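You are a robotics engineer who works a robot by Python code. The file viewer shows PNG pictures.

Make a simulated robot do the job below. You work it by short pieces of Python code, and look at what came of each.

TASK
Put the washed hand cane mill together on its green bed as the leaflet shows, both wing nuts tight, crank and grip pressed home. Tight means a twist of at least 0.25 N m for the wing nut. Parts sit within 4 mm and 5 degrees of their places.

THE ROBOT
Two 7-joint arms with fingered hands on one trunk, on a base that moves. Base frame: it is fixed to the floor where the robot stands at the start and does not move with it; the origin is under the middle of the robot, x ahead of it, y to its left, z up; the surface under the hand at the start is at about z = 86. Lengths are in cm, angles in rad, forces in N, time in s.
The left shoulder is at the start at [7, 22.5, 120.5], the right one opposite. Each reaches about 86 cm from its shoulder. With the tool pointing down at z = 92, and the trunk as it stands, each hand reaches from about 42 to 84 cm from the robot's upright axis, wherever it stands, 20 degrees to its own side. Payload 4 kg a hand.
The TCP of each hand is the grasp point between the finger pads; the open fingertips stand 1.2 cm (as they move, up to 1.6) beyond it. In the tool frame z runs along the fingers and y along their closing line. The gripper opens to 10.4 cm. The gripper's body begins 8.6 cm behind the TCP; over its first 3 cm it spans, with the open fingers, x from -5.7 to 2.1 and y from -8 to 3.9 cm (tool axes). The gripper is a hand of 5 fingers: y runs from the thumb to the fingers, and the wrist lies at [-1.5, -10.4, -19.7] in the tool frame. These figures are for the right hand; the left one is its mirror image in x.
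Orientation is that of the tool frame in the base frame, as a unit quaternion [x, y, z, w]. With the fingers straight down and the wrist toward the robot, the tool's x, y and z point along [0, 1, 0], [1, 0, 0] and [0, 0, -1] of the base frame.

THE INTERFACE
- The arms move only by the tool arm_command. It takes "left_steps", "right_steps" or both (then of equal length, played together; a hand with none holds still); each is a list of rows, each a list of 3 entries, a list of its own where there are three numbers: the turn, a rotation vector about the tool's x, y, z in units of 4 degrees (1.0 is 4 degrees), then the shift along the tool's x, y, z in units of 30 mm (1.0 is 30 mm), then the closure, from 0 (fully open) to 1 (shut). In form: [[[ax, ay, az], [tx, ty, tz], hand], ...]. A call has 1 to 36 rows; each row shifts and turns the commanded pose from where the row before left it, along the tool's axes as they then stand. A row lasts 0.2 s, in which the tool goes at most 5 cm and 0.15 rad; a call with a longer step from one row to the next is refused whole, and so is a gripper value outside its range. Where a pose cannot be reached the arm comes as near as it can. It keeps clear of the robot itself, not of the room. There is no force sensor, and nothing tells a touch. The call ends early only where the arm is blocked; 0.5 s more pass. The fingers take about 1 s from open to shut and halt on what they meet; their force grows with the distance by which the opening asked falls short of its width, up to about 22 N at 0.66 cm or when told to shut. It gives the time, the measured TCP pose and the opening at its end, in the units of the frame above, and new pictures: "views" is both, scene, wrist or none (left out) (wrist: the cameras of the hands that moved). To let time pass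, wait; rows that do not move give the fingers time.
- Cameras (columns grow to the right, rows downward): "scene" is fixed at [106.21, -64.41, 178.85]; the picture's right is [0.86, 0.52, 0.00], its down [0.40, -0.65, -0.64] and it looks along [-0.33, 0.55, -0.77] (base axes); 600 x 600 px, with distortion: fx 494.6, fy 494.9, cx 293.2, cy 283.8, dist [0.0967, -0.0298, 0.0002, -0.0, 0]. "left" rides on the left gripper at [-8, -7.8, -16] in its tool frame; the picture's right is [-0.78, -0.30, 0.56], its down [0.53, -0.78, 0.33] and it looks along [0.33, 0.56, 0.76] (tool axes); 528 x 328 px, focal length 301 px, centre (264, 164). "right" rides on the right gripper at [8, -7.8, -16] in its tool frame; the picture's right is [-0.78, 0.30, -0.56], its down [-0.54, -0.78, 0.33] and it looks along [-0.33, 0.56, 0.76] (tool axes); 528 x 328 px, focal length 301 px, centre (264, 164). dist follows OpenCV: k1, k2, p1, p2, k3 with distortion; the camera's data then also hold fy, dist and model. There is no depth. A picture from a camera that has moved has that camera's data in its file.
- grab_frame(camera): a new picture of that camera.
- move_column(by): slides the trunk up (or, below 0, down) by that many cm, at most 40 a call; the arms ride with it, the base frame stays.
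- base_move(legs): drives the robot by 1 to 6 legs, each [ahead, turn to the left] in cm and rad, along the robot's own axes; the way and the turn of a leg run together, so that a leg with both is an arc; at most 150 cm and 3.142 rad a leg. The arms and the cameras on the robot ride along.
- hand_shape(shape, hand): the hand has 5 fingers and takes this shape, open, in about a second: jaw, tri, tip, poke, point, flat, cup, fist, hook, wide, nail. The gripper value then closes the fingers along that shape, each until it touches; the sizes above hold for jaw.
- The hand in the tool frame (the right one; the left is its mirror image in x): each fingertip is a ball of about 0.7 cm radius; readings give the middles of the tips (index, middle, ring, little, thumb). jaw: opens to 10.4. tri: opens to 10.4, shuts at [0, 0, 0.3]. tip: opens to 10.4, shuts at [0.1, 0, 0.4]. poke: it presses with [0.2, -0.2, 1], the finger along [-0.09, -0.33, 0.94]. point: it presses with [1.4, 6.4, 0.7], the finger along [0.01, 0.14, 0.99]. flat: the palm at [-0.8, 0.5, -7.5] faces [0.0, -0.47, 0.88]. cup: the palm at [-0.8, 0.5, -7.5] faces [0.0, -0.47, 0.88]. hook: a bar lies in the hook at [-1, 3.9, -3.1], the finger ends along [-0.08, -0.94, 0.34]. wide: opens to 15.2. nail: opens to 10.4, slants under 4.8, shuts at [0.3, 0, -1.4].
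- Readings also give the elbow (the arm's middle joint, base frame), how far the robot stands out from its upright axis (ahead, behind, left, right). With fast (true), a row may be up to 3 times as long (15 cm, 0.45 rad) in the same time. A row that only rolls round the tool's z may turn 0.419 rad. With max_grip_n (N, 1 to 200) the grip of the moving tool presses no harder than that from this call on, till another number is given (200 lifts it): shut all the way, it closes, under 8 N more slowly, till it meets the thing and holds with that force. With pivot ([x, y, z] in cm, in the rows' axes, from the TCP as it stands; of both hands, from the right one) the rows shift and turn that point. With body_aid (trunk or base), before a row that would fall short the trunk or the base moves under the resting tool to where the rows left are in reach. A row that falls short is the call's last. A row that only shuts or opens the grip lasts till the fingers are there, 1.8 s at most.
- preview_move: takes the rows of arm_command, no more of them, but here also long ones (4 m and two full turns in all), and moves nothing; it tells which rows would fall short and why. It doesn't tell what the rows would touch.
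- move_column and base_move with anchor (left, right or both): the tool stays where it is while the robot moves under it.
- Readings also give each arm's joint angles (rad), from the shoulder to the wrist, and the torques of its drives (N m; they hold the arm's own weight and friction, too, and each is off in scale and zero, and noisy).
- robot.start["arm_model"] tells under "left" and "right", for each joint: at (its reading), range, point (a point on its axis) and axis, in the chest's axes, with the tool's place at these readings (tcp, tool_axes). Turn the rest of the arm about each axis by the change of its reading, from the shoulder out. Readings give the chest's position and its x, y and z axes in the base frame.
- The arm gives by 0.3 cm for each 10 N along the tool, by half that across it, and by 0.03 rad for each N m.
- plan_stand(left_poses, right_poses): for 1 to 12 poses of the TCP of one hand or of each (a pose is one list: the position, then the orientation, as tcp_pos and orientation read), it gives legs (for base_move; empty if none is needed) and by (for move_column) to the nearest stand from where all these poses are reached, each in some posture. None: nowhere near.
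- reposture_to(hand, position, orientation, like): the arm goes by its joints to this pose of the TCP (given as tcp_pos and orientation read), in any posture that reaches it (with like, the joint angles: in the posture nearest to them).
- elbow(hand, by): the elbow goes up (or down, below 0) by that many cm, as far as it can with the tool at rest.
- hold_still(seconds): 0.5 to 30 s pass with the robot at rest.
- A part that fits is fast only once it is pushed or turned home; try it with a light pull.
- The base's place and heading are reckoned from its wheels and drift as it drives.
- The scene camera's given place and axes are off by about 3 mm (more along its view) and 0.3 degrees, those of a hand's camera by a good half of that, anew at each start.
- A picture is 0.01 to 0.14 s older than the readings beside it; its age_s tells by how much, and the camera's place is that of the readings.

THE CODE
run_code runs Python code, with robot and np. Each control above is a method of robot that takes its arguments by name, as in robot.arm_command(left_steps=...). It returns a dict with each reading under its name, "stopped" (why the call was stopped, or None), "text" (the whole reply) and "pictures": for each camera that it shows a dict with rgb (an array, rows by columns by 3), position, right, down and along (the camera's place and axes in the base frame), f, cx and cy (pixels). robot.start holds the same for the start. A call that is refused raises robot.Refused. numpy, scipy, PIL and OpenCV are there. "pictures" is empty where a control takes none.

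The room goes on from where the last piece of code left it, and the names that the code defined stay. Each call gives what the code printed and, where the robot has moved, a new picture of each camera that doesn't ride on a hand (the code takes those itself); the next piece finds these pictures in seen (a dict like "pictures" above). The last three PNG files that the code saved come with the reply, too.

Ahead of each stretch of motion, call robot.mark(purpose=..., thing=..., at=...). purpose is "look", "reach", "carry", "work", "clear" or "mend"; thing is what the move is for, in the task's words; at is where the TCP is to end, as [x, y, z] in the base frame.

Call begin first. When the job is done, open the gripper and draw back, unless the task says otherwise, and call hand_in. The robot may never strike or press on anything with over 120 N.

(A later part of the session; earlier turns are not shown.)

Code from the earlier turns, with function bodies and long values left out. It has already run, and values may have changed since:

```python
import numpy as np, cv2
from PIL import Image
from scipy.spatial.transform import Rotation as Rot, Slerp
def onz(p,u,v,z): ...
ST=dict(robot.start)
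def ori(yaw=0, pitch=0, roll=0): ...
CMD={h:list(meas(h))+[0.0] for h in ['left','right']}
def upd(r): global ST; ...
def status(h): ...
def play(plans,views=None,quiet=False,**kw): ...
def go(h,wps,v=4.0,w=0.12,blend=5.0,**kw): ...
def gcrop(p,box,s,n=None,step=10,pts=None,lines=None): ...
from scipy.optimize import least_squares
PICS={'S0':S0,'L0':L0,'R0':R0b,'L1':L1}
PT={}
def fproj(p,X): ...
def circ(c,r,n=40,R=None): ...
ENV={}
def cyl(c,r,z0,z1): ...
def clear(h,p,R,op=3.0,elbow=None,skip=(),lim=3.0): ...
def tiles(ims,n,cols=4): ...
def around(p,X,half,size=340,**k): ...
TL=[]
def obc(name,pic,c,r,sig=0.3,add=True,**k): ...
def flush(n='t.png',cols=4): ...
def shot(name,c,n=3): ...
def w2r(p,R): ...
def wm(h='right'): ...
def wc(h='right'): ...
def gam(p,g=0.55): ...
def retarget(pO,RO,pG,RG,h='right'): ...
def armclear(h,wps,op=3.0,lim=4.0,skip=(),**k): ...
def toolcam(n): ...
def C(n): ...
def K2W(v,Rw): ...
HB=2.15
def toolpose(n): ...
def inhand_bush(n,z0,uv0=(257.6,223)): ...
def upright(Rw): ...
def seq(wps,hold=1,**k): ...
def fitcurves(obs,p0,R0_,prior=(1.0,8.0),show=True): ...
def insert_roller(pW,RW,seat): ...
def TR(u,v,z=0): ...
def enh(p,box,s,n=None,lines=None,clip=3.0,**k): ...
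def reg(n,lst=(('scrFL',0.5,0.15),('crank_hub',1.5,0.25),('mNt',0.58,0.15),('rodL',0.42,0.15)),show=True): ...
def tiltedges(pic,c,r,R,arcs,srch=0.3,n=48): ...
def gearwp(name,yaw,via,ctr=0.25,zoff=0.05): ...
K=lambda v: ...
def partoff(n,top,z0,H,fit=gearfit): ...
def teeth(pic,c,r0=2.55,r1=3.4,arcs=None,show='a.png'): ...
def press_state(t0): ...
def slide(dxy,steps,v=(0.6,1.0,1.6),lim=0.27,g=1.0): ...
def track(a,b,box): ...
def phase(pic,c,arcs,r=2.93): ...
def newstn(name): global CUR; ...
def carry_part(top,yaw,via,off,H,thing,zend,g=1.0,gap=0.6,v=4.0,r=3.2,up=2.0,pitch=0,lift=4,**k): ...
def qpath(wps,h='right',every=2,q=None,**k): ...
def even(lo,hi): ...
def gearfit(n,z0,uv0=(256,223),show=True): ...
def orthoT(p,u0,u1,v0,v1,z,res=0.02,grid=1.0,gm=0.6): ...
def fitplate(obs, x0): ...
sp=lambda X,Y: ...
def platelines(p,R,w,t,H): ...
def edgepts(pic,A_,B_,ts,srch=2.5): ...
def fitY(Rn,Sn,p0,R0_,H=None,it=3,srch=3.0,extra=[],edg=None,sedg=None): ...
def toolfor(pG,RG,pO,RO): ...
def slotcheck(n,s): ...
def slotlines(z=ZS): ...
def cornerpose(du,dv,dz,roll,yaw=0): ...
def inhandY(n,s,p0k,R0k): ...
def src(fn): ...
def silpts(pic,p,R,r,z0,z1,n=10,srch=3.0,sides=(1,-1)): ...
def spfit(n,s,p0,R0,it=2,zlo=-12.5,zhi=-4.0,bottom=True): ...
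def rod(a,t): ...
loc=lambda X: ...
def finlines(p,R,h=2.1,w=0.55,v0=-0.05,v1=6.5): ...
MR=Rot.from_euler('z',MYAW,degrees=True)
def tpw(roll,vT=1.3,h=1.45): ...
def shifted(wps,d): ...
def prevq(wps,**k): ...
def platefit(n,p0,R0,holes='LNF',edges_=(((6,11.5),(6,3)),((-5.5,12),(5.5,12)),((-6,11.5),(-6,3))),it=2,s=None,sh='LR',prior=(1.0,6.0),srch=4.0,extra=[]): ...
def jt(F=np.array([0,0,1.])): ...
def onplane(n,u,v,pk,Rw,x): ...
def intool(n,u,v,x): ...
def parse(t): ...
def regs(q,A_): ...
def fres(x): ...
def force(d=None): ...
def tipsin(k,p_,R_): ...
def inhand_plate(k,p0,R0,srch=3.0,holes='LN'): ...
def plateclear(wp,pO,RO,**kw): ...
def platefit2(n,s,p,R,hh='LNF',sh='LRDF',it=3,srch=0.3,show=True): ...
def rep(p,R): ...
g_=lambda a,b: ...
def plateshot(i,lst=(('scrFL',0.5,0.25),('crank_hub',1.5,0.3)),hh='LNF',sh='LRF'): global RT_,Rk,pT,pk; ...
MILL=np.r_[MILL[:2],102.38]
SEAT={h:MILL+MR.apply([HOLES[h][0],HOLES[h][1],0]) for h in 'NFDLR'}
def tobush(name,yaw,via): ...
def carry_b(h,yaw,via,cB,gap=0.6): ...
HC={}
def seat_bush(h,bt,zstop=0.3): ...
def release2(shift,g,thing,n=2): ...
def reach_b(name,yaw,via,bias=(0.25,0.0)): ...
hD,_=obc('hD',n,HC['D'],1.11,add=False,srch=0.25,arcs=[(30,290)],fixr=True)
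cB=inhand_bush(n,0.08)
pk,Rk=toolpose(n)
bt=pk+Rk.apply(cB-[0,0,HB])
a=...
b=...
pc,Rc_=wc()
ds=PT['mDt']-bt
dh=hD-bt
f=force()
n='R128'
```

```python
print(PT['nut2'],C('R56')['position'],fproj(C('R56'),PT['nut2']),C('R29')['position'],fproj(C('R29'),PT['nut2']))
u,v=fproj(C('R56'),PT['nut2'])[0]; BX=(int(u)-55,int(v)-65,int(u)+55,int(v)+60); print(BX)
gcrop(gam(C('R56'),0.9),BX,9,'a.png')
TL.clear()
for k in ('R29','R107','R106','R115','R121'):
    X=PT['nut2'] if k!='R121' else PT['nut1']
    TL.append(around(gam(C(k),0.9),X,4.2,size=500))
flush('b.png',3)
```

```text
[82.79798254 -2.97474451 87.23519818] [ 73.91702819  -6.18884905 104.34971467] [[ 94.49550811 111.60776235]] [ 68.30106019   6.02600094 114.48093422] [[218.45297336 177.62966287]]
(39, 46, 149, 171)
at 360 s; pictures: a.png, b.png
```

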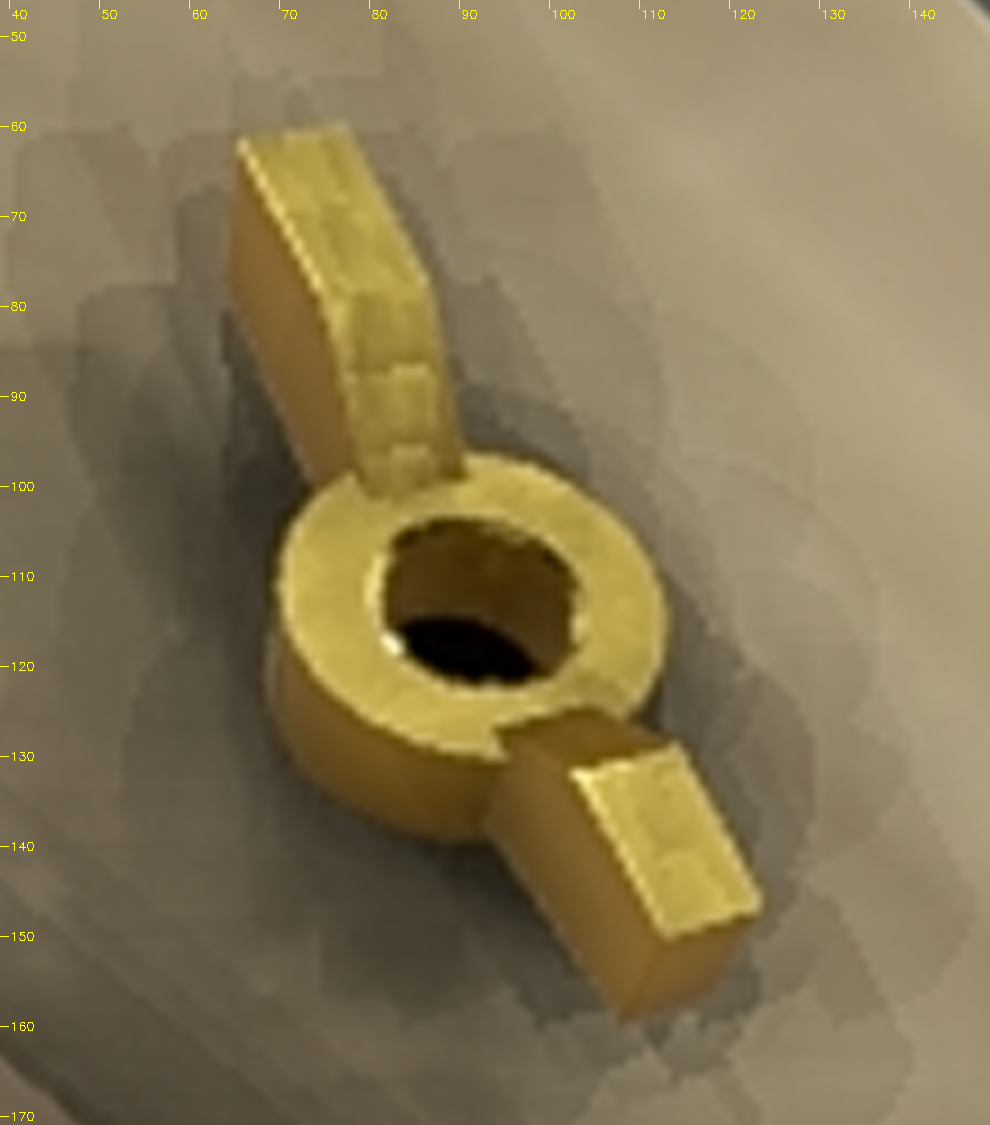

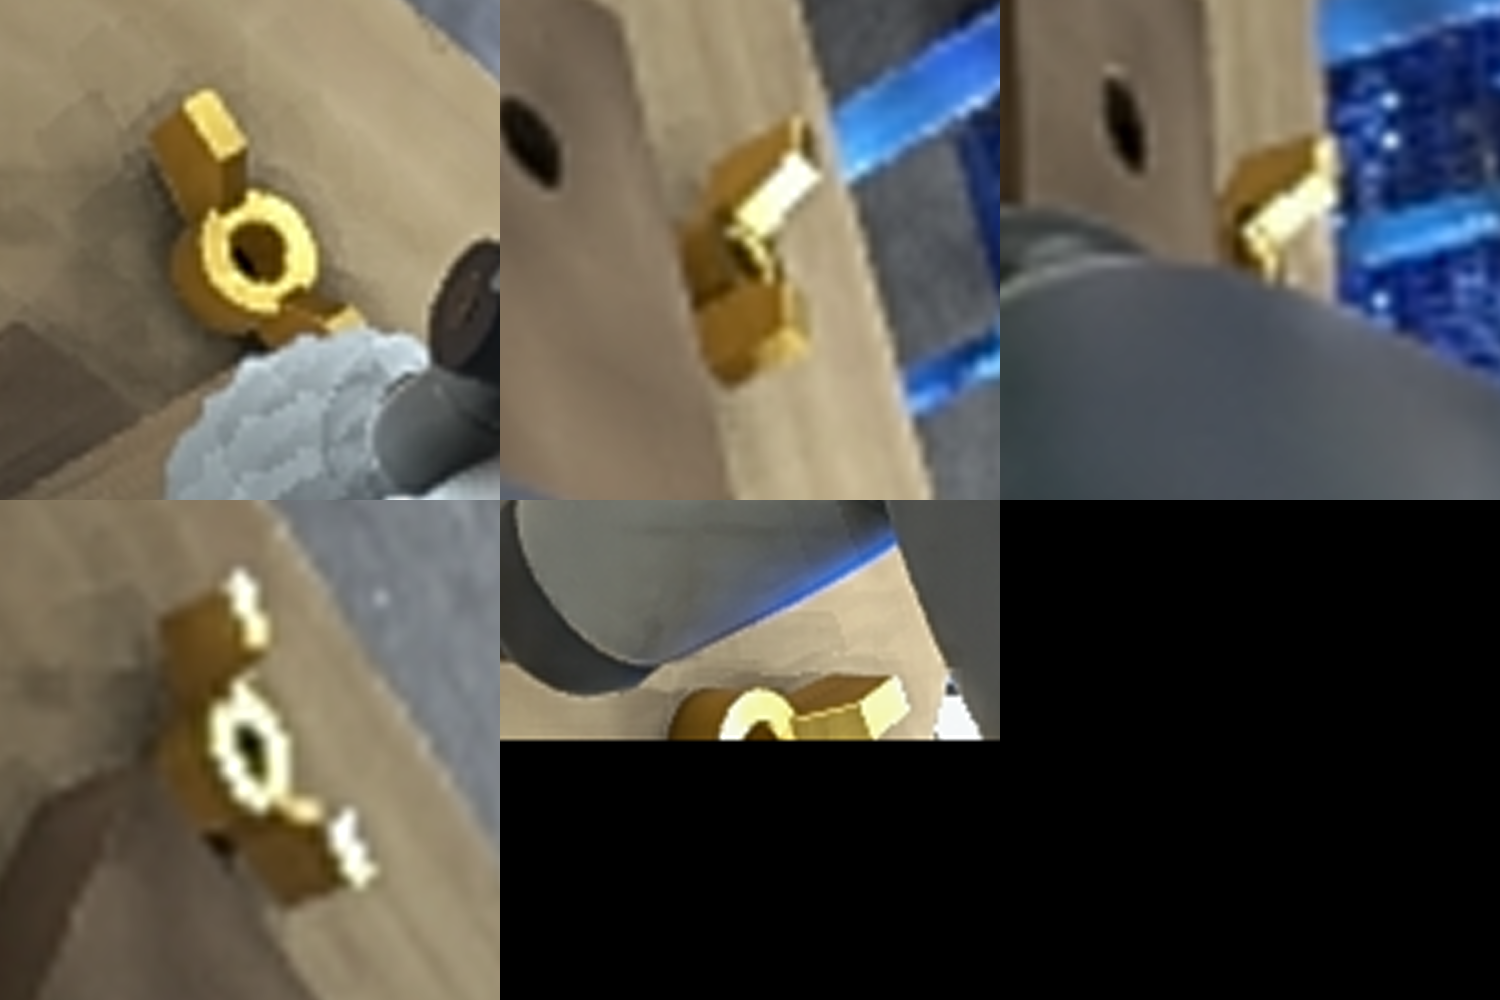

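```python
p=C('R56'); P=lambda a,b:np.array([39+a/9,46+b/9])
c0,r0=obc('hub','R56',PT['nut2'],1.06,add=False,srch=0.12); c1,r1=obc('bore','R56',c0,0.55,add=False,srch=0.12); TL.clear()
# unknowns: heading, half thickness, outer top (r,z), inner top (r,z), root r, outer bottom (r,z), root bottom z
def mod(x):
    th,w,ro,zo,ri,zi,rr,rb,zb,zr=x; R=Rot.from_euler('z',th,degrees=True)
    L=[([ro,w,zo],P(238,140)),([ro,-w,zo],P(345,125)),([ri,w,zi],P(333,305)),([ri,-w,zi],P(432,285)),([rr,w,0],P(365,500)),([rr,-w,0],P(467,478)),
       ([-ro,w,zo],P(665,937)),([-ro,-w,zo],P(763,908)),([-ri,w,zi],P(572,770)),([-ri,-w,zi],P(678,743)),([-rr,w,0],P(495,730)),([-rb,w,zb],P(622,1023)),([rb,w,zb],P(226,268)),([-1.02,w,zr],P(490,815))]
    return np.concatenate([fproj(p,c0+R.apply(m))[0]-o for m,o in L])
r=least_squares(mod,[70,0.28,2.8,1,1.8,1,0.9,2.8,-0.3,-0.8]); print(r.x.round(2),np.abs(r.fun).max().round(2))
cb,rb_=obc('hubbot','R56',c0-[0,0,1.2],1.06,add=False,srch=0.2,arcs=[(150,240)],fixr=True); TL.clear()
for nm,pts in (('nut1',((680+503,340+50),(680+510,340+277))),):
    pass
S_=C('S128')
a=gcrop(gam(S_,0.8),(170,450,210,495),16,None,step=5); b=gcrop(gam(S_,0.8),(325,305,365,350),16,None,step=5); tiles([a,b],'a.png',2)
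```

```text
hub R56 [82.66 -2.94 87.24] r 1.05 rms 0.004
bore R56 [82.67 -2.95 87.24] r 0.58 rms 0.013
[56.3   0.29  2.68  0.99  1.56  1.    0.82  2.69 -0.41 -0.84] 0.71
hubbot R56 [82.64 -2.96 86.04] r 1.06 rms 0.007
at 360 s; pictures: a.png
```

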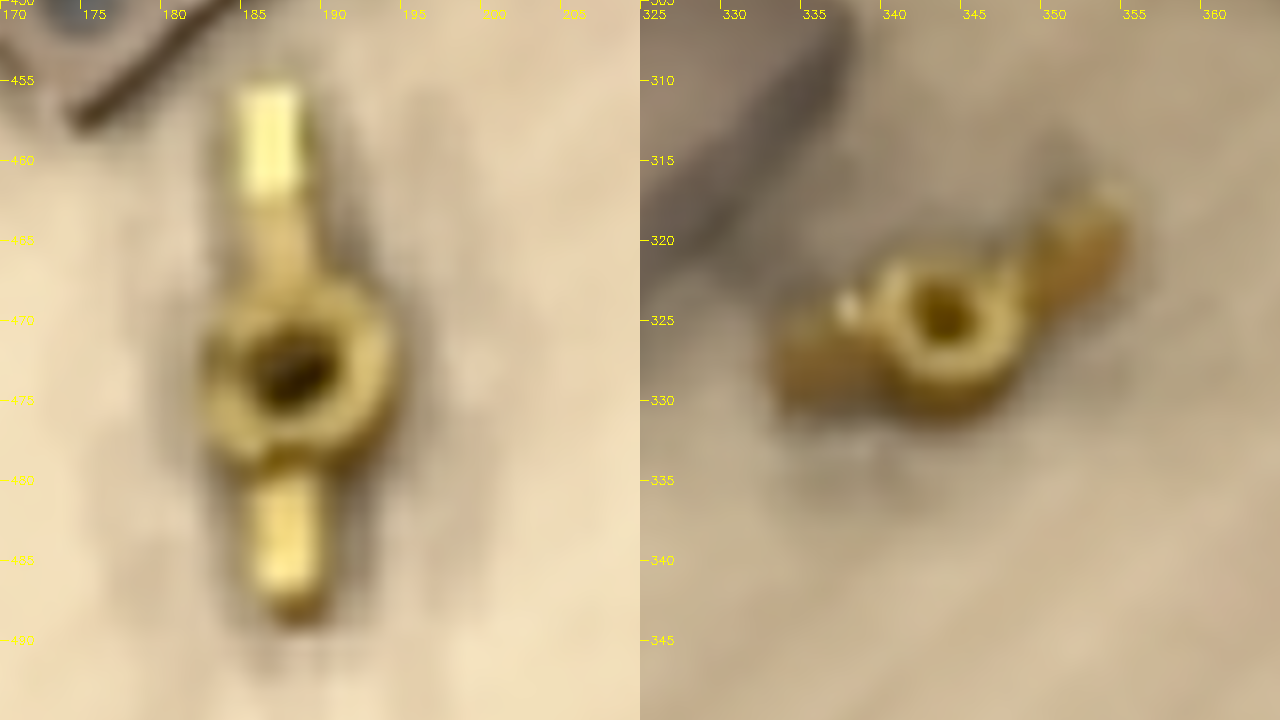

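```python
a_,b_=onz(S_,186.9,458.9,88.2),onz(S_,187.8,483.7,88.2); d_=a_-b_; H1=np.degrees(np.arctan2(d_[1],d_[0])); print('nut1 heading',H1,((a_+b_)/2).round(2),np.linalg.norm(d_)); H2=56.3
ENV['bD']=cyl(HC['D'],1.65,102.4,103.3)
pc,Rc_=wc(); lift=[(pc+[0,0,6.5],Rc_,0.6)]
for dz in (0,4,8):
    o=np.array([0,0,dz])
    print('--- trunk',139-dz)
    for nm,yaw in (('nut2',-34),('nut2',-25),('nut1',H1-90),('nut1',H1-100)):
        print(nm,round(yaw),prevq(lift+shifted([([64,0,108],ori(yaw/2),0.6),(PT[nm]+[0,0,-0.1],ori(yaw),0.6)],o),blend=3))
    for rd in ('rodL','rodR'):
        X=np.r_[PT[rd][:2],104.3]
        for y0,y1 in ((170,-10),(135,10)):
            wp=lift+shifted([([62,5,110],ori(y0/2),0.6),(X+[0,0,4],ori(y0),0.6),(X,ori(y0),0.6),(X,ori((y0+y1)/2),0.6),(X,ori(y1),0.6)],o)
            print(rd,y0,y1,prevq(wp,blend=0.01))
for yaw in range(-20,190,20): print(yaw,clear('right',np.r_[PT['rodL'][:2],103.8],ori(yaw),op=2,skip=('plate','spL','rodL'),lim=2.5),clear('right',np.r_[PT['rodR'][:2],103.8],ori(yaw),op=2,skip=('plate','spR','rodR'),lim=2.5))
```

```text
nut1 heading 131.6650238771734 [ 73.64 -46.35  88.2 ] 4.354769147711579
--- trunk 139
nut2 -34 right hand would fall short: row 16, 17 (row 16: the arm is stretched; short by 0.4 cm and 0.0 rad; the last pose is in reach with the trunk moved by -15.0 cm; with body_
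nut2 -25 ok
nut1 42 right hand would fall short: row 20, 21, 22 (row 20: the arm is stretched; short by 1.6 cm and 0.017 rad; the last pose is in reach with the trunk moved by -10.0 cm; with
nut1 32 right hand would fall short: row 21, 22 (row 21: the arm is stretched; short by 1.6 cm and 0.0 rad; the last pose is in reach with the trunk moved by -5.0 cm; with body_a
rodL 170 -10 right hand would fall short: row 18, 19 (row 18: the arm would meet the robot's body; short by 0.6 cm and 0.035 rad; another posture of the arm reaches the last pose; wit
rodL 135 10 ok
rodR 170 -10 ok
rodR 135 10 ok
--- trunk 135
nut2 -34 ok
nut2 -25 ok
nut1 42 right hand would fall short: row 21, 22 (row 21: the arm is stretched; short by 1.3 cm and 0.017 rad; the last pose is in reach with the trunk moved by -5.0 cm; with body
nut1 32 ok
rodL 170 -10 ok
rodL 135 10 ok
rodR 170 -10 ok
rodR 135 10 ok
--- trunk 131
nut2 -34 ok
nut2 -25 ok
nut1 42 ok
nut1 32 ok
rodL 170 -10 ok
rodL 135 10 ok
rodR 170 -10 ok
rodR 135 10 ok
-20 [('fin', 'curl', 1.6)] []
0 [('fin', 'curl', 2.4)] []
20 [('fin', 'thumb', 2.0)] []
40 [('leaf', 'fing', 2.1), ('fin', 'thumb', 1.4)] []
60 [('leaf', 'fing', 2.1), ('fin', 'thumb', 1.0)] []
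80 [('leaf', 'fing', 2.0), ('fin', 'thumb', 0.9)] []
100 [('leaf', 'curl', 1.3), ('fin', 'thumb', 1.0)] []
120 [('leaf', 'curl', 0.7), ('fin', 'thumb', 1.6)] []
140 [('leaf', 'curl', 0.8), ('fin', 'thumb', 2.2)] [('mD', 'curl', 1.7)]
160 [('leaf', 'palm', 1.4)] [('mD', 'curl', 1.7)]
180 [('leaf', 'palm', 1.1), ('fin', 'fing', 1.9)] []
at 360 s; pictures: scene
```

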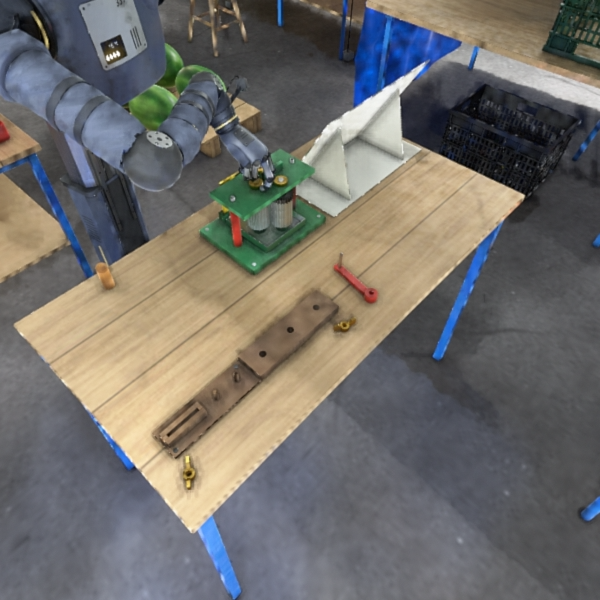

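```python
def column(by):
    r=robot.move_column(by=by); upd(r)
    for h in CMD: CMD[h][0]=CMD[h][0]+[0,0,by]
    print(r['stopped'],status('right'),ST['chest position'])
N1=np.array([73.64,-46.32,87.2]); Rg=ori(H1-90); t=N1+[-0.2,0.1,-0.12]
pc,Rc_=wc()
wp=[(pc+[0,0,6.5],Rc_,0.62,2.2),([62,-4,109],ori(10),0.62,4.0),(t+[0,0,11.5],Rg,0.62,4.0)]
armclear('right',wp,op=4,blend=3,skip=('plate','bD','mD')); s=prevq(wp,blend=3); print(s)
if s=='ok':
    robot.mark(purpose='reach',thing='wing nut',at=[float(x) for x in t])
    go('right',wp,blend=3); column(-8.5)
    n='R129'; shot(n,'right'); shot('S129','scene'); print(ST['right_joint angles'])
    Image.fromarray(cv2.resize(gam(C(n),0.7)['rgb'],None,fx=2,fy=2,interpolation=cv2.INTER_CUBIC)).save('b.png')
```

```text
clearance {'mN': (3.8, 'thumb', [50.0, 12.0, 105.0]), 'mF': (2.1, 'fing', [50.0, 12.0, 105.0]), 'fin': (1.5, 'fing', [50.0, 12.0, 105.0]), 'bN': (2.7, 'thumb', [50.0, 12.0, 105.0]), 'bF': (1.1, 'fing', [50.0, 12.0, 105.0])} | joint margin 0.18 end q [ 1.17  0.88 -1.63  0.55  2.47 -0.96 -1.45] elbow [ 41. -42. 130.]
ok
t=364.6 right tcp [ 74.04 -46.06  98.72] err [ 0.27 -0.07  0.14] rot err [ 0.2 -0.2  0.4] w 4.02
None right tcp [ 74.17 -46.14  90.37] err [ 0.4  -0.15  0.29] rot err [ 0.1 -0.3  0.6] w 4.02 [13.31, 4.47, 130.62]
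[1.166, 0.864, -1.597, 0.52, 2.445, -0.988, -1.459]
at 366 s; pictures: scene, b.png
```

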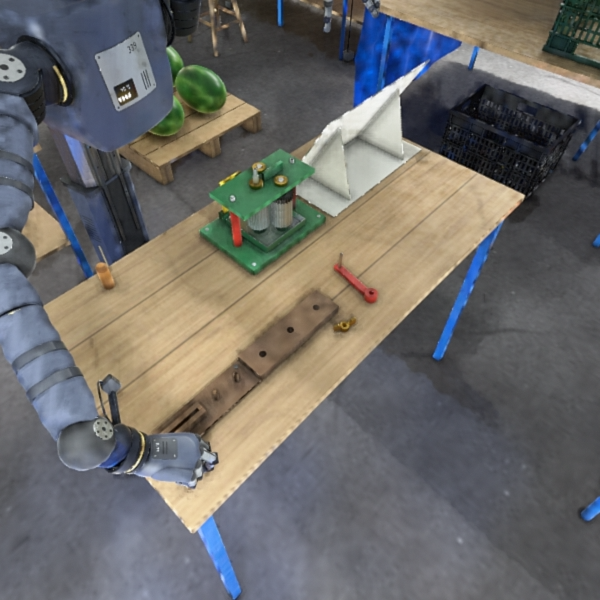

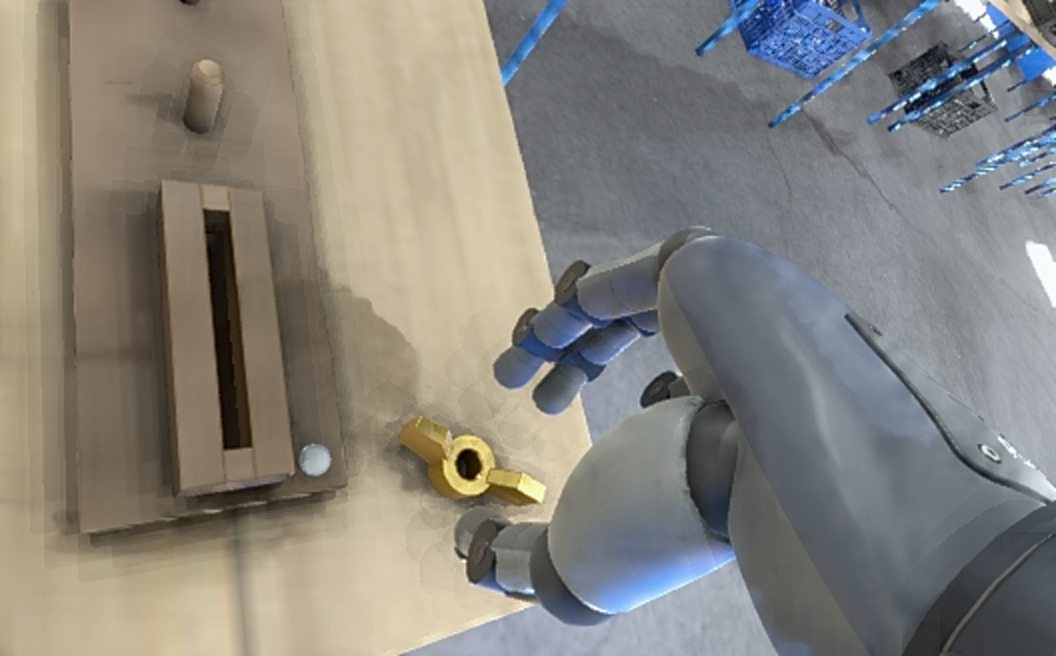

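```python
WN=dict(w=0.29,ro=2.68,ri=1.56,zt=1.0,rr=0.82,zb=-0.41,zr=-0.84)
def nutlines(p,R):
    L=[circ([0,0,0],1.05),circ([0,0,0],0.57),circ([0,0,-1.2],1.05)]
    for s in (1,-1):
        for w in (0.29,-0.29): L.append(np.array([[s*0.82,w,0],[s*1.56,w,1],[s*2.68,w,1],[s*2.68,w,-0.41],[s*1.02,w,-0.84]]))
        for r_ in (1.56,2.68): L.append(np.array([[s*r_,0.29,1],[s*r_,-0.29,1]]))
    return [p+R.apply(l) for l in L]
def nutfit(n,p,R,it=3,prior=(1.0,np.array([0.3,0.3,15.])),wings=(1,-1),arcs=[(30,150),(210,330)],srch=3.0,bore=True,s=None,extra=[]):
    for k in range(it):
        sr=srch if k==0 else 1.5; sc=srch*0.07 if k==0 else 0.1
        obs=list(extra)+[(circ([0,0,0],1.05),n,tiltedges(n,p,1.05,R,arcs,srch=sc,n=36),0.6)]
        if bore: obs.append((circ([0,0,0],0.57),n,tiltedges(n,p,0.57,R,[(0,360)],srch=sc,n=20),0.9))
        for sg in wings:
            for A_,B_ in (([sg*1.7,0.29,1],[sg*2.55,0.29,1]),([sg*1.7,-0.29,1],[sg*2.55,-0.29,1]),([sg*2.68,-0.15,1],[sg*2.68,0.15,1])):
                A_=np.array(A_);B_=np.array(B_); obs.append((np.array([A_-(B_-A_),B_+(B_-A_)]),n,edgepts(n,p+R.apply(A_),p+R.apply(B_),np.linspace(0,1,5 if abs(A_[0])<2 else 3),srch=sr),0.6))
        p,R=fitcurves(obs,p,R,prior=prior,show=k==it-1)
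    TL.append(around(gam(C(n),0.8),p,3.6,size=640,lines=nutlines(p,R))); return p,R
n='R129'; p0=onz(C(n),235,230.5,87.2); TL.clear()
pN,RN=nutfit(n,p0,Rot.from_euler('z',H1,degrees=True),prior=(np.array([1,1,0.15]),np.array([0.3,0.3,15.]))); flush('a.png',1)
pk,Rk=toolpose(n); print('nut in tool',Rk.inv().apply(pN-pk).round(2),(Rk.inv()*RN).as_euler('ZYX',degrees=True).round(1),pk.round(2),wc()[0].round(2))
```

```text
pose [ 73.61 -46.27  87.38] euler zyx [132.09  -0.25  -0.18] sd [0.05 0.01 0.09 0.29 0.28 0.3 ] rms [0.2, 0.5, 0.4, 0.5, 0.6, 0.5, 0.5, 0.5]
nut in tool [-0.1  -0.03 -3.06] [89.9 -0.3  0. ] [ 73.66 -46.19  90.44] [ 73.44 -46.22  90.08]
at 366 s; pictures: a.png
```

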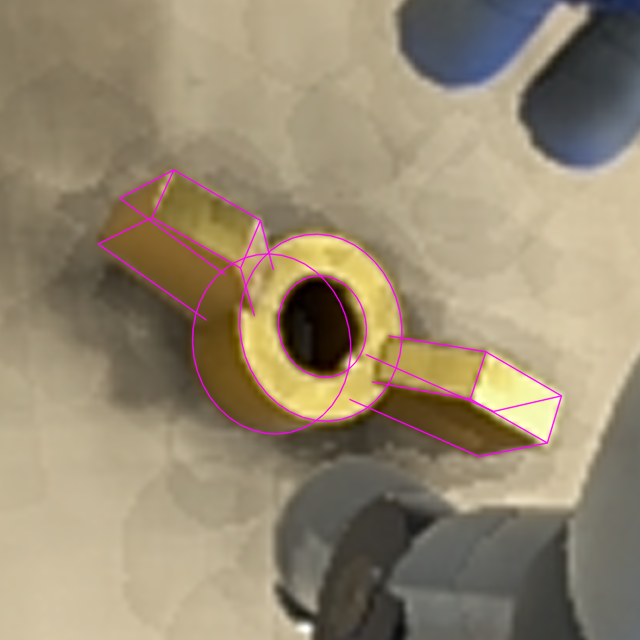

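```python
pc,Rc_=wc(); go('right',[(pc+[0,0,-3.1],Rc_,0.72)],v=1.2); print(force())
n='R130'; shot(n,'right'); k=n+'_t'
pO,RO=nutfit(k,np.array([-0.1,-0.03,0.0]),Rot.from_euler('z',90,degrees=True),prior=(np.array([1,1,0.3]),np.array([0.3,0.3,15.])),srch=4); flush('a.png',1); print(ST['right_fingertips'])
```

```text
t=367.4 right tcp [ 74.11 -45.9   87.28] err [0.34 0.09 0.3 ] rot err [ 0.2 -0.2  0.6] w 2.67
(-1.0, array([-0.3, -0.5, -0.5]), array([ 0.19,  0.13, -0.15,  0.03, -0.23,  0.06,  0.01]))
pose [-0.12 -0.11  0.05] euler zyx [ 8.94e+01 -6.20e-01  8.00e-02] sd [0.04 0.04 0.08 0.3  0.27 0.31] rms [0.4, 0.6, 0.8, 0.2, 0.6, 0.6, 1.3, 0.3]
[[0.76, 2.18, 0.37], [-0.93, 2.08, 0.45], [-2.54, -0.76, -5.44], [-3.64, -0.79, -6.28], [-0.01, -2.14, 0.23]]
at 367 s; pictures: scene, a.png
```

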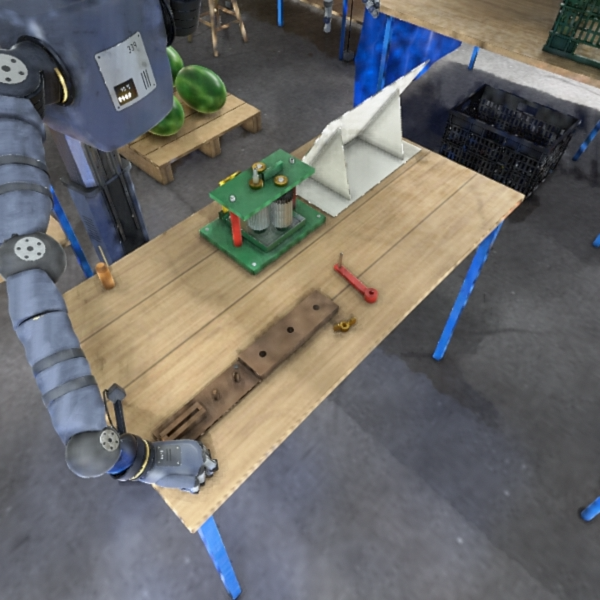

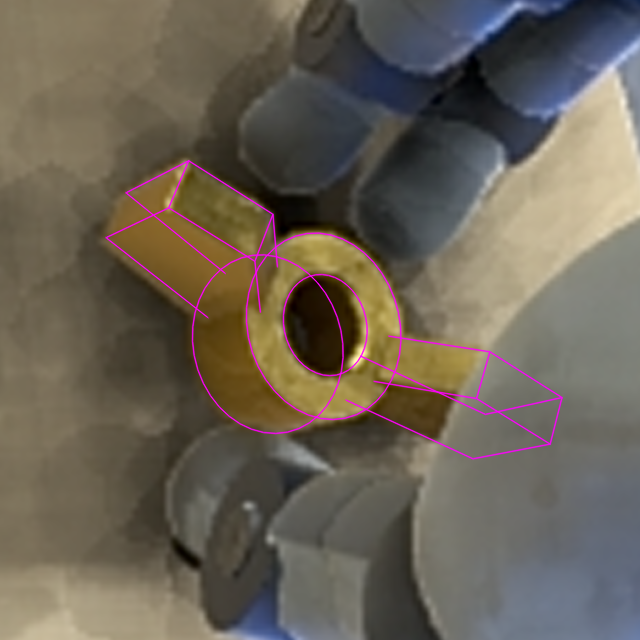

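```python
GN=0.89
pc,Rc_=wc(); c_=w2r(pc+Rc_.apply([-0.08,0,0]),Rc_)
play({'right':[(c_[0],c_[1],0.82),(c_[0],c_[1],GN),(c_[0],c_[1],GN)]},max_grip_n=200); even(1.1,2.1); print(force())
n='R131'; shot(n,'right'); k=n+'_t'
pO,RO=nutfit(k,pO,RO,prior=(np.array([1,1,0.3]),np.array([3,3,15.])),srch=4,wings=(1,)); flush('a.png',1)
pc,Rc_=wc()
for Y0 in (165,150):
    X=np.r_[PT['rodR'][:2],PT['rodR'][2]+1.2+0.6]
    wp=[(pc+[-0.5,0.5,4],Rc_,GN,2.0),([62,-22,103],ori(80),GN,4.0),([50,-1,108],ori(Y0-20),GN,4.0),(X+[0,0,1.5],ori(Y0),GN,2.5),(X,ori(Y0),GN,1.0)]
    tw=[(X-[0,0,0.8],ori(y),GN) for y in (Y0,Y0-60,Y0-120,Y0-180)]
    print(Y0,prevq(wp,blend=3),prevq(wp+tw,blend=1)); qpath(wp+tw,every=5,blend=1)
armclear('right',wp,op=2,blend=3,skip=('plate',))
```

```text
t=368.5 right tcp [ 74.06 -46.09  87.23] err [ 0.23 -0.04  0.25] rot err [ 0.1 -0.   0.5] w 1.71
even True 1.71 [[0.89, 1.4, 0.38], [-0.96, 1.4, 0.23], [0.01, -1.25, 0.2]]
(-0.6, array([-0. ,  0.2, -0.7]), array([-0.79,  0.08,  0.21,  0.18,  0.01, -0.09, -0.09]))
pose [-0.46  0.4   1.13] euler zyx [95.18 -2.66  6.17] sd [0.08 0.08 0.17 0.81 1.26 1.06] rms [1.2, 0.8, 0.3, 0.2, 0.2]
165 ok ok
[ 70. -38.  95.] [ 1.29  1.11 -1.67  1.16  2.26 -0.87 -1.24] [ 36. -47. 126.]
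[ 62. -22. 103.] [ 1.49  1.15 -1.7   1.72  2.06 -0.97 -1.05] [ 36. -47. 129.]
[ 56. -11. 106.] [ 1.53  0.92 -1.67  1.85  2.11 -1.17 -1.22] [ 42. -43. 129.]
[ 50.  -1. 108.] [ 1.55  0.57 -1.64  1.86  2.17 -1.33 -1.36] [ 49. -34. 130.]
[ 48.   5. 106.] [ 1.52  0.32 -1.65  1.73  2.16 -1.44 -1.53] [ 52. -27. 129.]
[ 48.   5. 104.] [ 1.5   0.42 -1.69  1.83  2.08 -1.2  -1.26] [ 51. -30. 128.]
[ 48.   5. 104.] [ 1.57  0.57 -1.79  2.06  1.83 -0.81 -0.61] [ 49. -34. 130.]
[ 48.   5. 104.] [ 1.64  0.61 -1.88  2.28  1.13 -0.73  0.5 ] [ 48. -36. 132.]
[ 48.   5. 104.] [ 1.5   0.52 -1.78  2.38  0.73 -1.24  1.31] [ 50. -33. 128.]
[ 48.   5. 104.] [ 1.41  0.29 -1.71  2.38  0.72 -1.78  1.89] [ 52. -26. 125.]
[ 48.   5. 104.] [ 1.56  0.12 -1.8   2.27  0.98 -1.89  2.39] [ 53. -20. 130.]
150 ok ok
[ 72. -45.  92.] [ 1.2   0.98 -1.62  0.79  2.37 -0.9  -1.35] [ 39. -45. 123.]
[ 65. -29. 100.] [ 1.42  1.17 -1.71  1.54  2.12 -0.92 -1.12] [ 35. -48. 128.]
[ 57. -13. 105.] [ 1.52  1.02 -1.69  1.87  2.07 -1.06 -1.08] [ 39. -45. 129.]
[ 50.  -1. 108.] [ 1.56  0.64 -1.65  1.94  2.11 -1.18 -1.14] [ 48. -36. 130.]
[ 48.   5. 106.] [ 1.52  0.4  -1.65  1.81  2.13 -1.28 -1.33] [ 51. -29. 129.]
[ 48.   5. 104.] [ 1.52  0.5  -1.71  1.93  2.   -1.02 -1.  ] [ 50. -32. 129.]
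[ 48.   5. 104.] [ 1.64  0.6  -1.87  2.16  1.56 -0.68 -0.14] [ 48. -35. 132.]
[ 48.   5. 104.] [ 1.56  0.6  -1.82  2.35  0.88 -0.94  0.91] [ 49. -35. 130.]
[ 48.   5. 104.] [ 1.46  0.42 -1.75  2.37  0.69 -1.49  1.59] [ 51. -30. 127.]
[ 48.   5. 104.] [ 1.48  0.18 -1.76  2.31  0.86 -1.88  2.21] [ 53. -22. 127.]
[ 48.   5. 104.] [ 1.64  0.03 -1.84  2.18  1.18 -1.89  2.67] [ 53. -17. 132.]
clearance {'rodR': (1.6, 'fing', [48.0, 5.0, 105.0]), 'mD': (2.0, 'curl', [48.0, 5.0, 105.0]), 'spR': (3.0, 'thumb', [48.0, 5.0, 105.0])} | joint margin 0.42 end q [ 1.5   0.4  -1.67  1.81  2.11 -1.27 -1.34] elbow [ 51. -29. 128.]
at 368 s; pictures: scene, a.png
```

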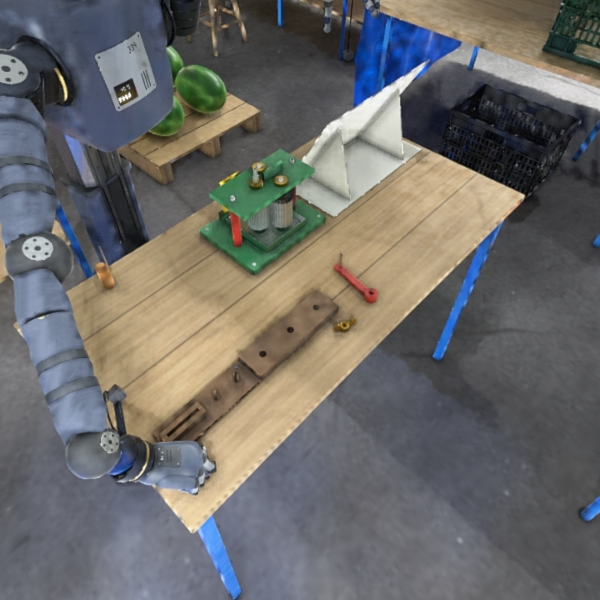

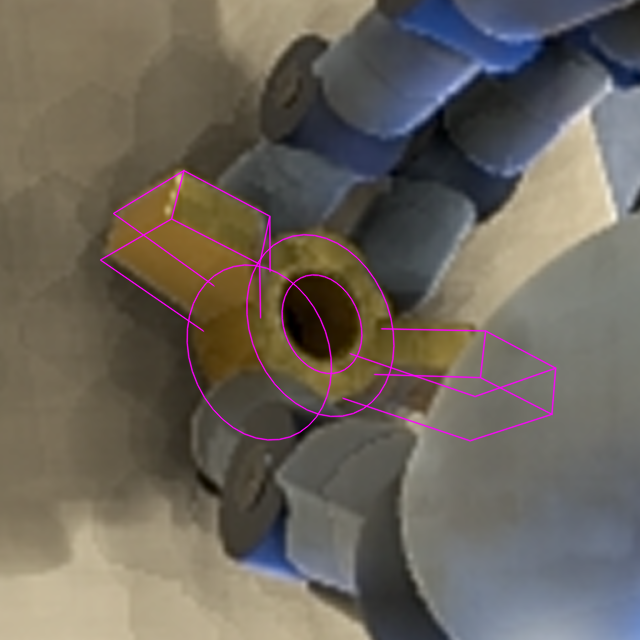

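```python
def nutfit2(n,p,R,prior,srch=3.0,it=3):
    for k in range(it):
        sr=srch if k==0 else 1.5; sc=srch*0.06 if k==0 else 0.1
        obs=[(circ([0,0,0],1.05),n,tiltedges(n,p,1.05,R,[(30,150),(230,320)],srch=sc,n=36),0.8),(circ([0,0,0],0.55),n,tiltedges(n,p,0.55,R,[(0,360)],srch=sc,n=20),0.9)]
        for A_,B_,m in (([1.7,0.29,1],[2.55,0.29,1],5),([1.7,-0.29,1],[2.55,-0.29,1],5),([2.68,-0.15,1],[2.68,0.15,1],3),([2.68,0.29,0.8],[2.68,0.29,-0.2],4),([2.5,0.29,-0.46],[1.5,0.29,-0.72],4),([-1.05,-0.29,0.31],[-1.45,-0.29,0.85],4),([-1.0,0.29,0.24],[-1.3,0.29,0.65],3)):
            A_=np.array(A_);B_=np.array(B_); obs.append((np.array([A_-(B_-A_),B_+(B_-A_)]),n,edgepts(n,p+R.apply(A_),p+R.apply(B_),np.linspace(0,1,m),srch=sr),0.7))
        p0=p; p,R=fitcurves(obs,p,R,prior=prior,show=k==it-1)
    TL.append(around(gam(C(n),0.8),p,3.6,size=640,lines=nutlines(p,R))); return p,R
pO,RO=nutfit2('R131_t',np.array([0.0,-0.1,0.08]),Rot.from_euler('z',95,degrees=True),(np.array([1,1,0.02]),np.array([0.2,0.2,15.])))
Y0=165; X=np.r_[PT['rodR'][:2],PT['rodR'][2]+1.2+0.65]-K2W(pO,ori(Y0))
wp=[(pc+[-0.5,0.5,4],Rc_,GN,2.0),([62,-22,103],ori(80),GN,4.0),([50,-1,108],ori(Y0-20),GN,4.0),(X+[0,0,1.5],ori(Y0),GN,2.5),(X,ori(Y0),GN,1.0)]
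robot.mark(purpose='carry',thing='wing nut',at=[float(X[0]),float(X[1]),104.4])
go('right',wp,blend=3); even(1.1,2.1); print(ST['right_joint angles'],ST['right_elbow'])
n='R132'; shot(n,'right'); shot('S132','scene')
pO2,RO2=nutfit2(n+'_t',pO,RO,(np.array([1,1,0.05]),np.array([3,3,15.])),srch=4); flush('a.png',2)
gcrop(gam(C(n),0.7),(0,0,528,328),2.2,'b.png',lines=[circ(PT[k],0.5) for k in ('mNt','mFt','mDt','rodL','rodR','scrNR','scrFR')],step=None)
```

```text
pose [ 0.11 -0.08  0.08] euler zyx [ 9.841e+01 -3.000e-02 -3.700e-01] sd [0.01 0.02 0.02 0.2  0.21 0.34] rms [1.0, 0.6, 0.8, 1.2, 1.0, 0.8, 1.4, 0.8, 0.4]
t=374.3 right tcp [ 48.41   4.71 105.33] err [-0.   -0.14  0.19] rot err [0.  0.  0.2] w 1.75
even True 1.75 [[0.83, 1.34, 0.32], [-0.88, 1.36, 0.19], [0.02, -1.4, 0.24]]
[1.487, 0.325, -1.639, 1.735, 2.122, -1.447, -1.538] [52.1, -26.54, 127.7]
pose [ 0.06 -0.14  0.1 ] euler zyx [94.   -0.32  4.12] sd [0.02 0.03 0.05 0.74 0.81 0.42] rms [0.7, 0.4, 0.5, 0.5, 0.3, 0.3, 0.7, 0.4, 0.4]
at 374 s; pictures: scene, a.png, b.png
```

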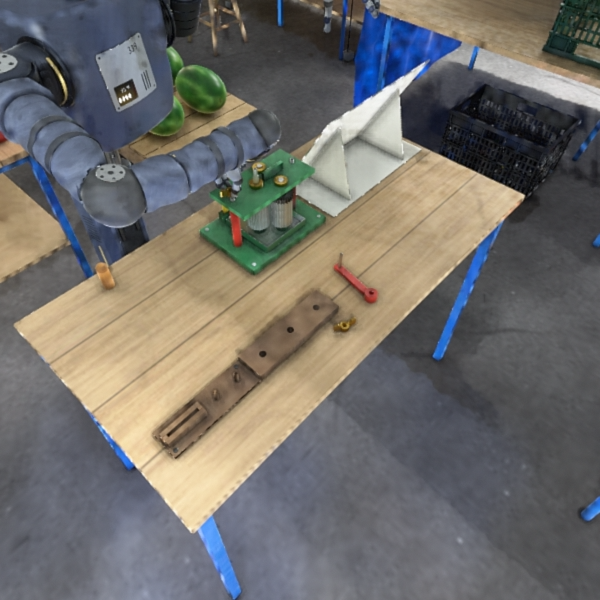

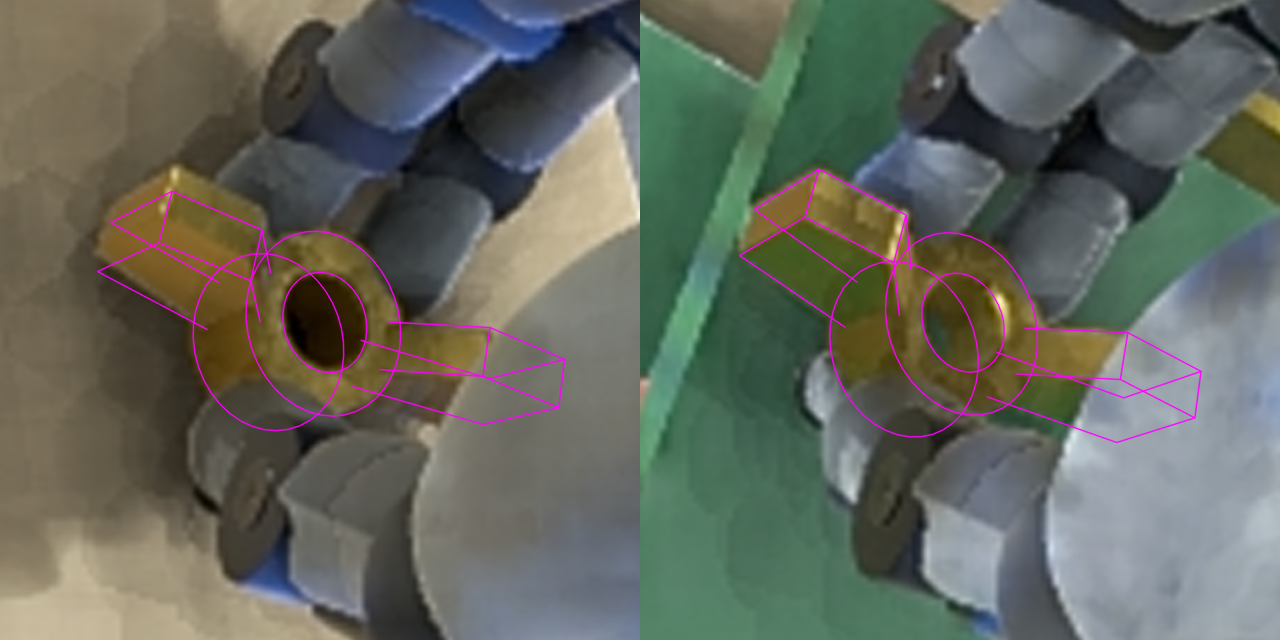

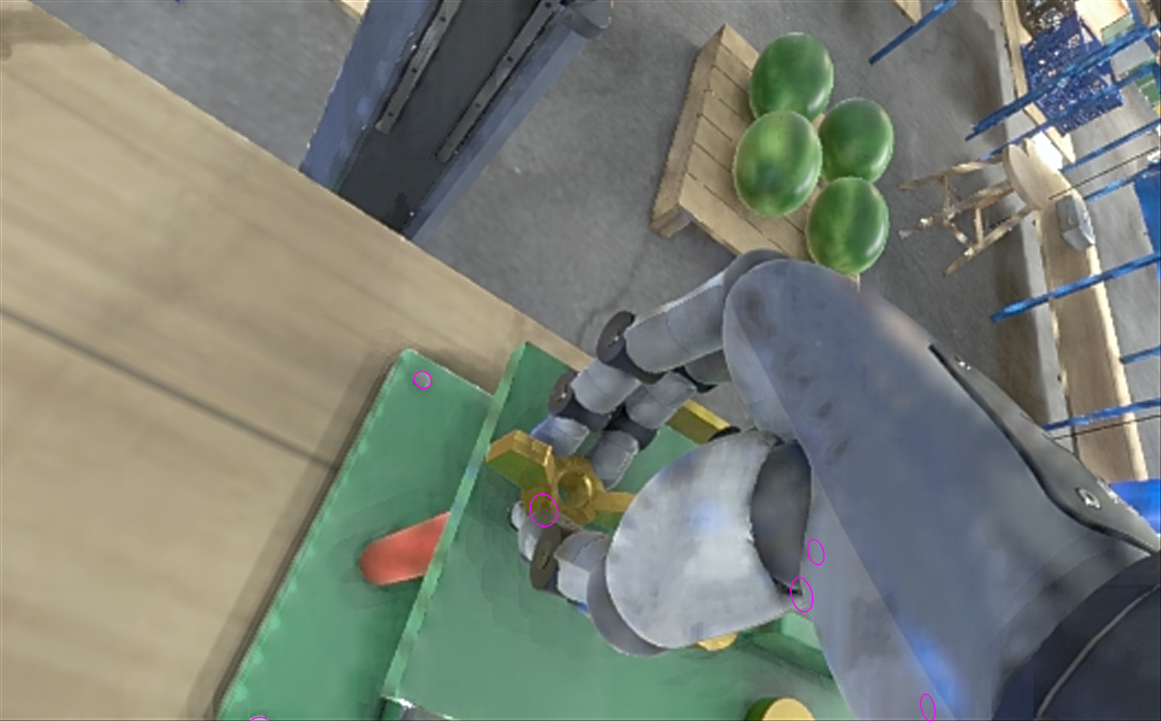

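```python
n='R132'
reg(n,lst=(('scrNR',0.5,0.25),),show=False)
pk,Rk=toolpose(n); pN=pk+Rk.apply(pO2); RN=Rk*RO2; bt=pN+RN.apply([0,0,-1.2])
print('tool',pk.round(2),wm()[0].round(2),wc()[0].round(2),'nut bottom - rod',(bt-PT['rodR']).round(2),'axis',RN.apply([0,0,1]).round(3))
ln=[circ(PT['rodR'],0.42),circ(np.r_[PT['rodR'][:2],102.38],0.55),circ(np.r_[PT['rodR'][:2],87.97],1.05),circ(PT['scrNR'],0.5)]+finlines(MILL,MR)[2:3]
a=gcrop(gam(C(n),0.7),(150,145,300,295),6,'a.png',lines=ln,step=None)
b=gcrop(gam(C('S132'),0.8),(210,170,255,215),16,'b.png',lines=nutlines(pN,RN)+ln[:2],step=None)
```

```text
scrNR R132 [38.23  4.84 88.07] r 0.48 rms 0.010
  big L0 gear3_old [-1.9 -0.2]
  big R45 mFt [-1.  -0.8]
  big R55 mDt [ 0.8 -0.9]
cost 135.9 n 555 {'scene': [-0.03, 0.05, 0.76, 0.18, -0.14, 0.16], 'left': [0.02, -0.06, -0.09, 0.16, -0.13, 0.01], 'right': [-0.0, -0.26, -0.11, -0.03, -0.12, -0.25]} {'B': [-0.19, -0.12, -0.04], 'M': [-0.23, -0.07, 0.01], 'B2': [-0.21, 0.02, -0.13], 'C': [-0.15, -0.07, -0.17], 'M2': [-0.2, -0.07, -0.15]}
tool [ 47.93   4.43 105.27] [ 48.21   4.55 105.33] [ 48.21   4.68 105.14] nut bottom - rod [-0.14 -0.22  0.8 ] axis [-0.07   0.02   0.997]
at 374 s; pictures: a.png, b.png
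```

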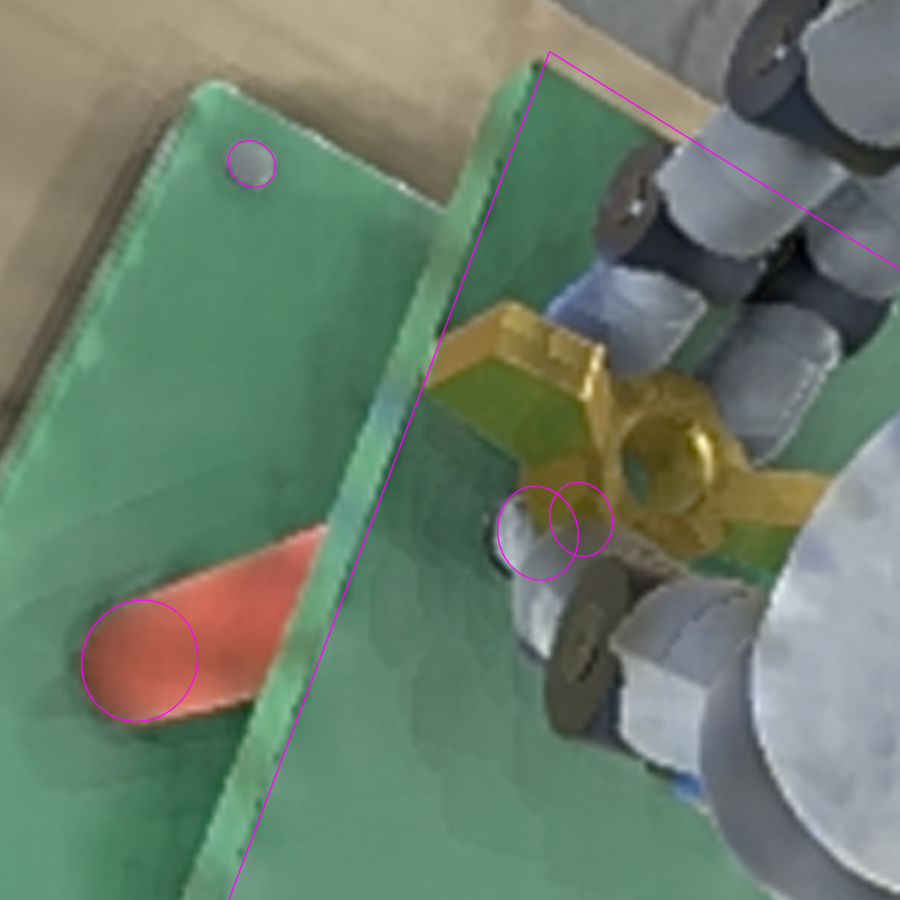

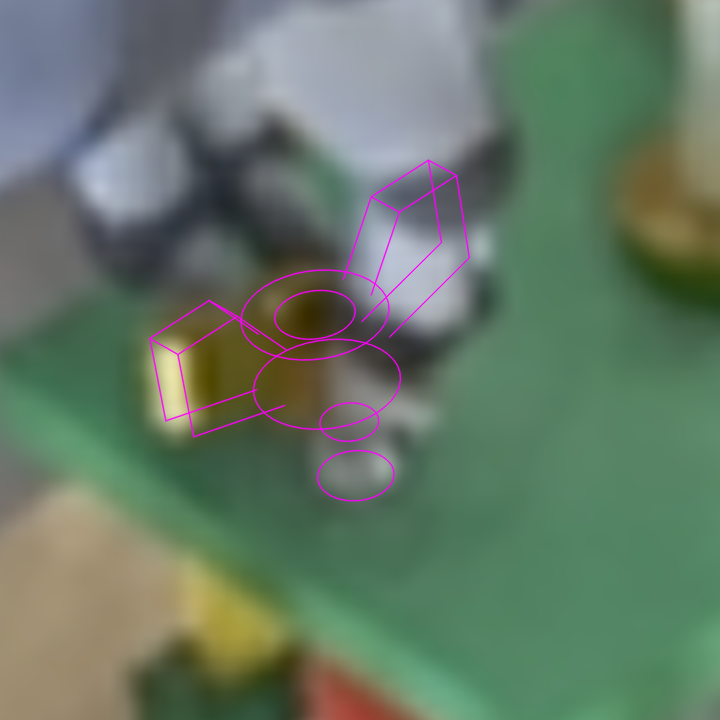

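```python
rodp=PT['rodR']
pn,Rn=retarget(bt,RN,rodp+[0,0,0.4],upright(RN))
seq([(pn,Rn,GN),(pn-[0,0,0.85],Rn,GN)],v=0.35,w=0.05,hold=1); print(force(),ST['right_fingertips'])
def nutshot(i,pO_,RO_,lst=None,prior=None):
    global pk,Rk,pN,RN,bt
    n='R%d'%i; shot(n,'right'); shot('S%d'%i,'scene'); TL.clear()
    if lst: reg(n,lst=lst,show=False)
    p_,R_=nutfit2(n+'_t',pO_,RO_,prior or (np.array([1,1,0.1]),np.array([3,3,15.])),srch=4)
    pk,Rk=toolpose(n); pN=pk+Rk.apply(p_); RN=Rk*R_; bt=pN+RN.apply([0,0,-1.2])
    print('tool',pk.round(2),'cmd',wc()[0].round(2),'nut bottom - rod',(bt-rodp).round(2),'axis',RN.apply([0,0,1]).round(3),'heading',RN.as_euler('ZYX',degrees=True)[0].round(1))
    TL.append(around(gam(C(n),0.8),pN,3.6,size=640,lines=[circ(rodp,0.42)])); flush('a.png',2); return p_,R_
pO3,RO3=nutshot(133,pO2,RO2,lst=(('scrNR',0.5,0.25),))
```

```text
t=375.9 right tcp [ 48.47   4.71 103.99] err [-0.15 -0.34  0.11] rot err [-0.2  0.   0.2] w 1.72
(0.1, array([-1.2,  1.4, -1.4]), array([-0.31, -0.45, -0.54,  0.36,  0.15,  0.26, -0.07])) [[0.78, 1.36, 0.31], [-0.88, 1.36, 0.19], [-2.53, -0.38, -6.52], [-3.72, -0.54, -7.09], [0.02, -1.4, 0.24]]
scrNR R133 [38.2   4.71 88.07] r 0.50 rms 0.006
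  big L0 gear3_old [-1.9 -0.2]
  big R45 mFt [-1.  -0.8]
  big R55 mDt [ 0.8 -0.9]
cost 137.2 n 557 {'scene': [-0.05, 0.04, 0.76, 0.18, -0.14, 0.16], 'left': [0.02, -0.06, -0.09, 0.16, -0.14, 0.01], 'right': [0.0, -0.25, -0.11, -0.02, -0.13, -0.25]} {'B': [-0.19, -0.12, -0.04], 'M': [-0.23, -0.06, 0.01], 'B2': [-0.22, 0.03, -0.13], 'C': [-0.15, -0.06, -0.17], 'M2': [-0.2, -0.06, -0.15]}
pose [-0.01 -0.08  0.25] euler zyx [94.2  -0.9   7.47] sd [0.04 0.04 0.08 0.77 0.79 0.44] rms [0.7, 0.4, 0.5, 0.5, 0.2, 0.3, 0.3, 0.1, 0.1]
tool [ 48.2    4.51 104.17] cmd [ 48.41   4.89 103.88] nut bottom - rod [ 0.19 -0.23 -0.15] axis [-0.054  0.022  0.998] heading -100.5
at 376 s; pictures: scene, a.png
```

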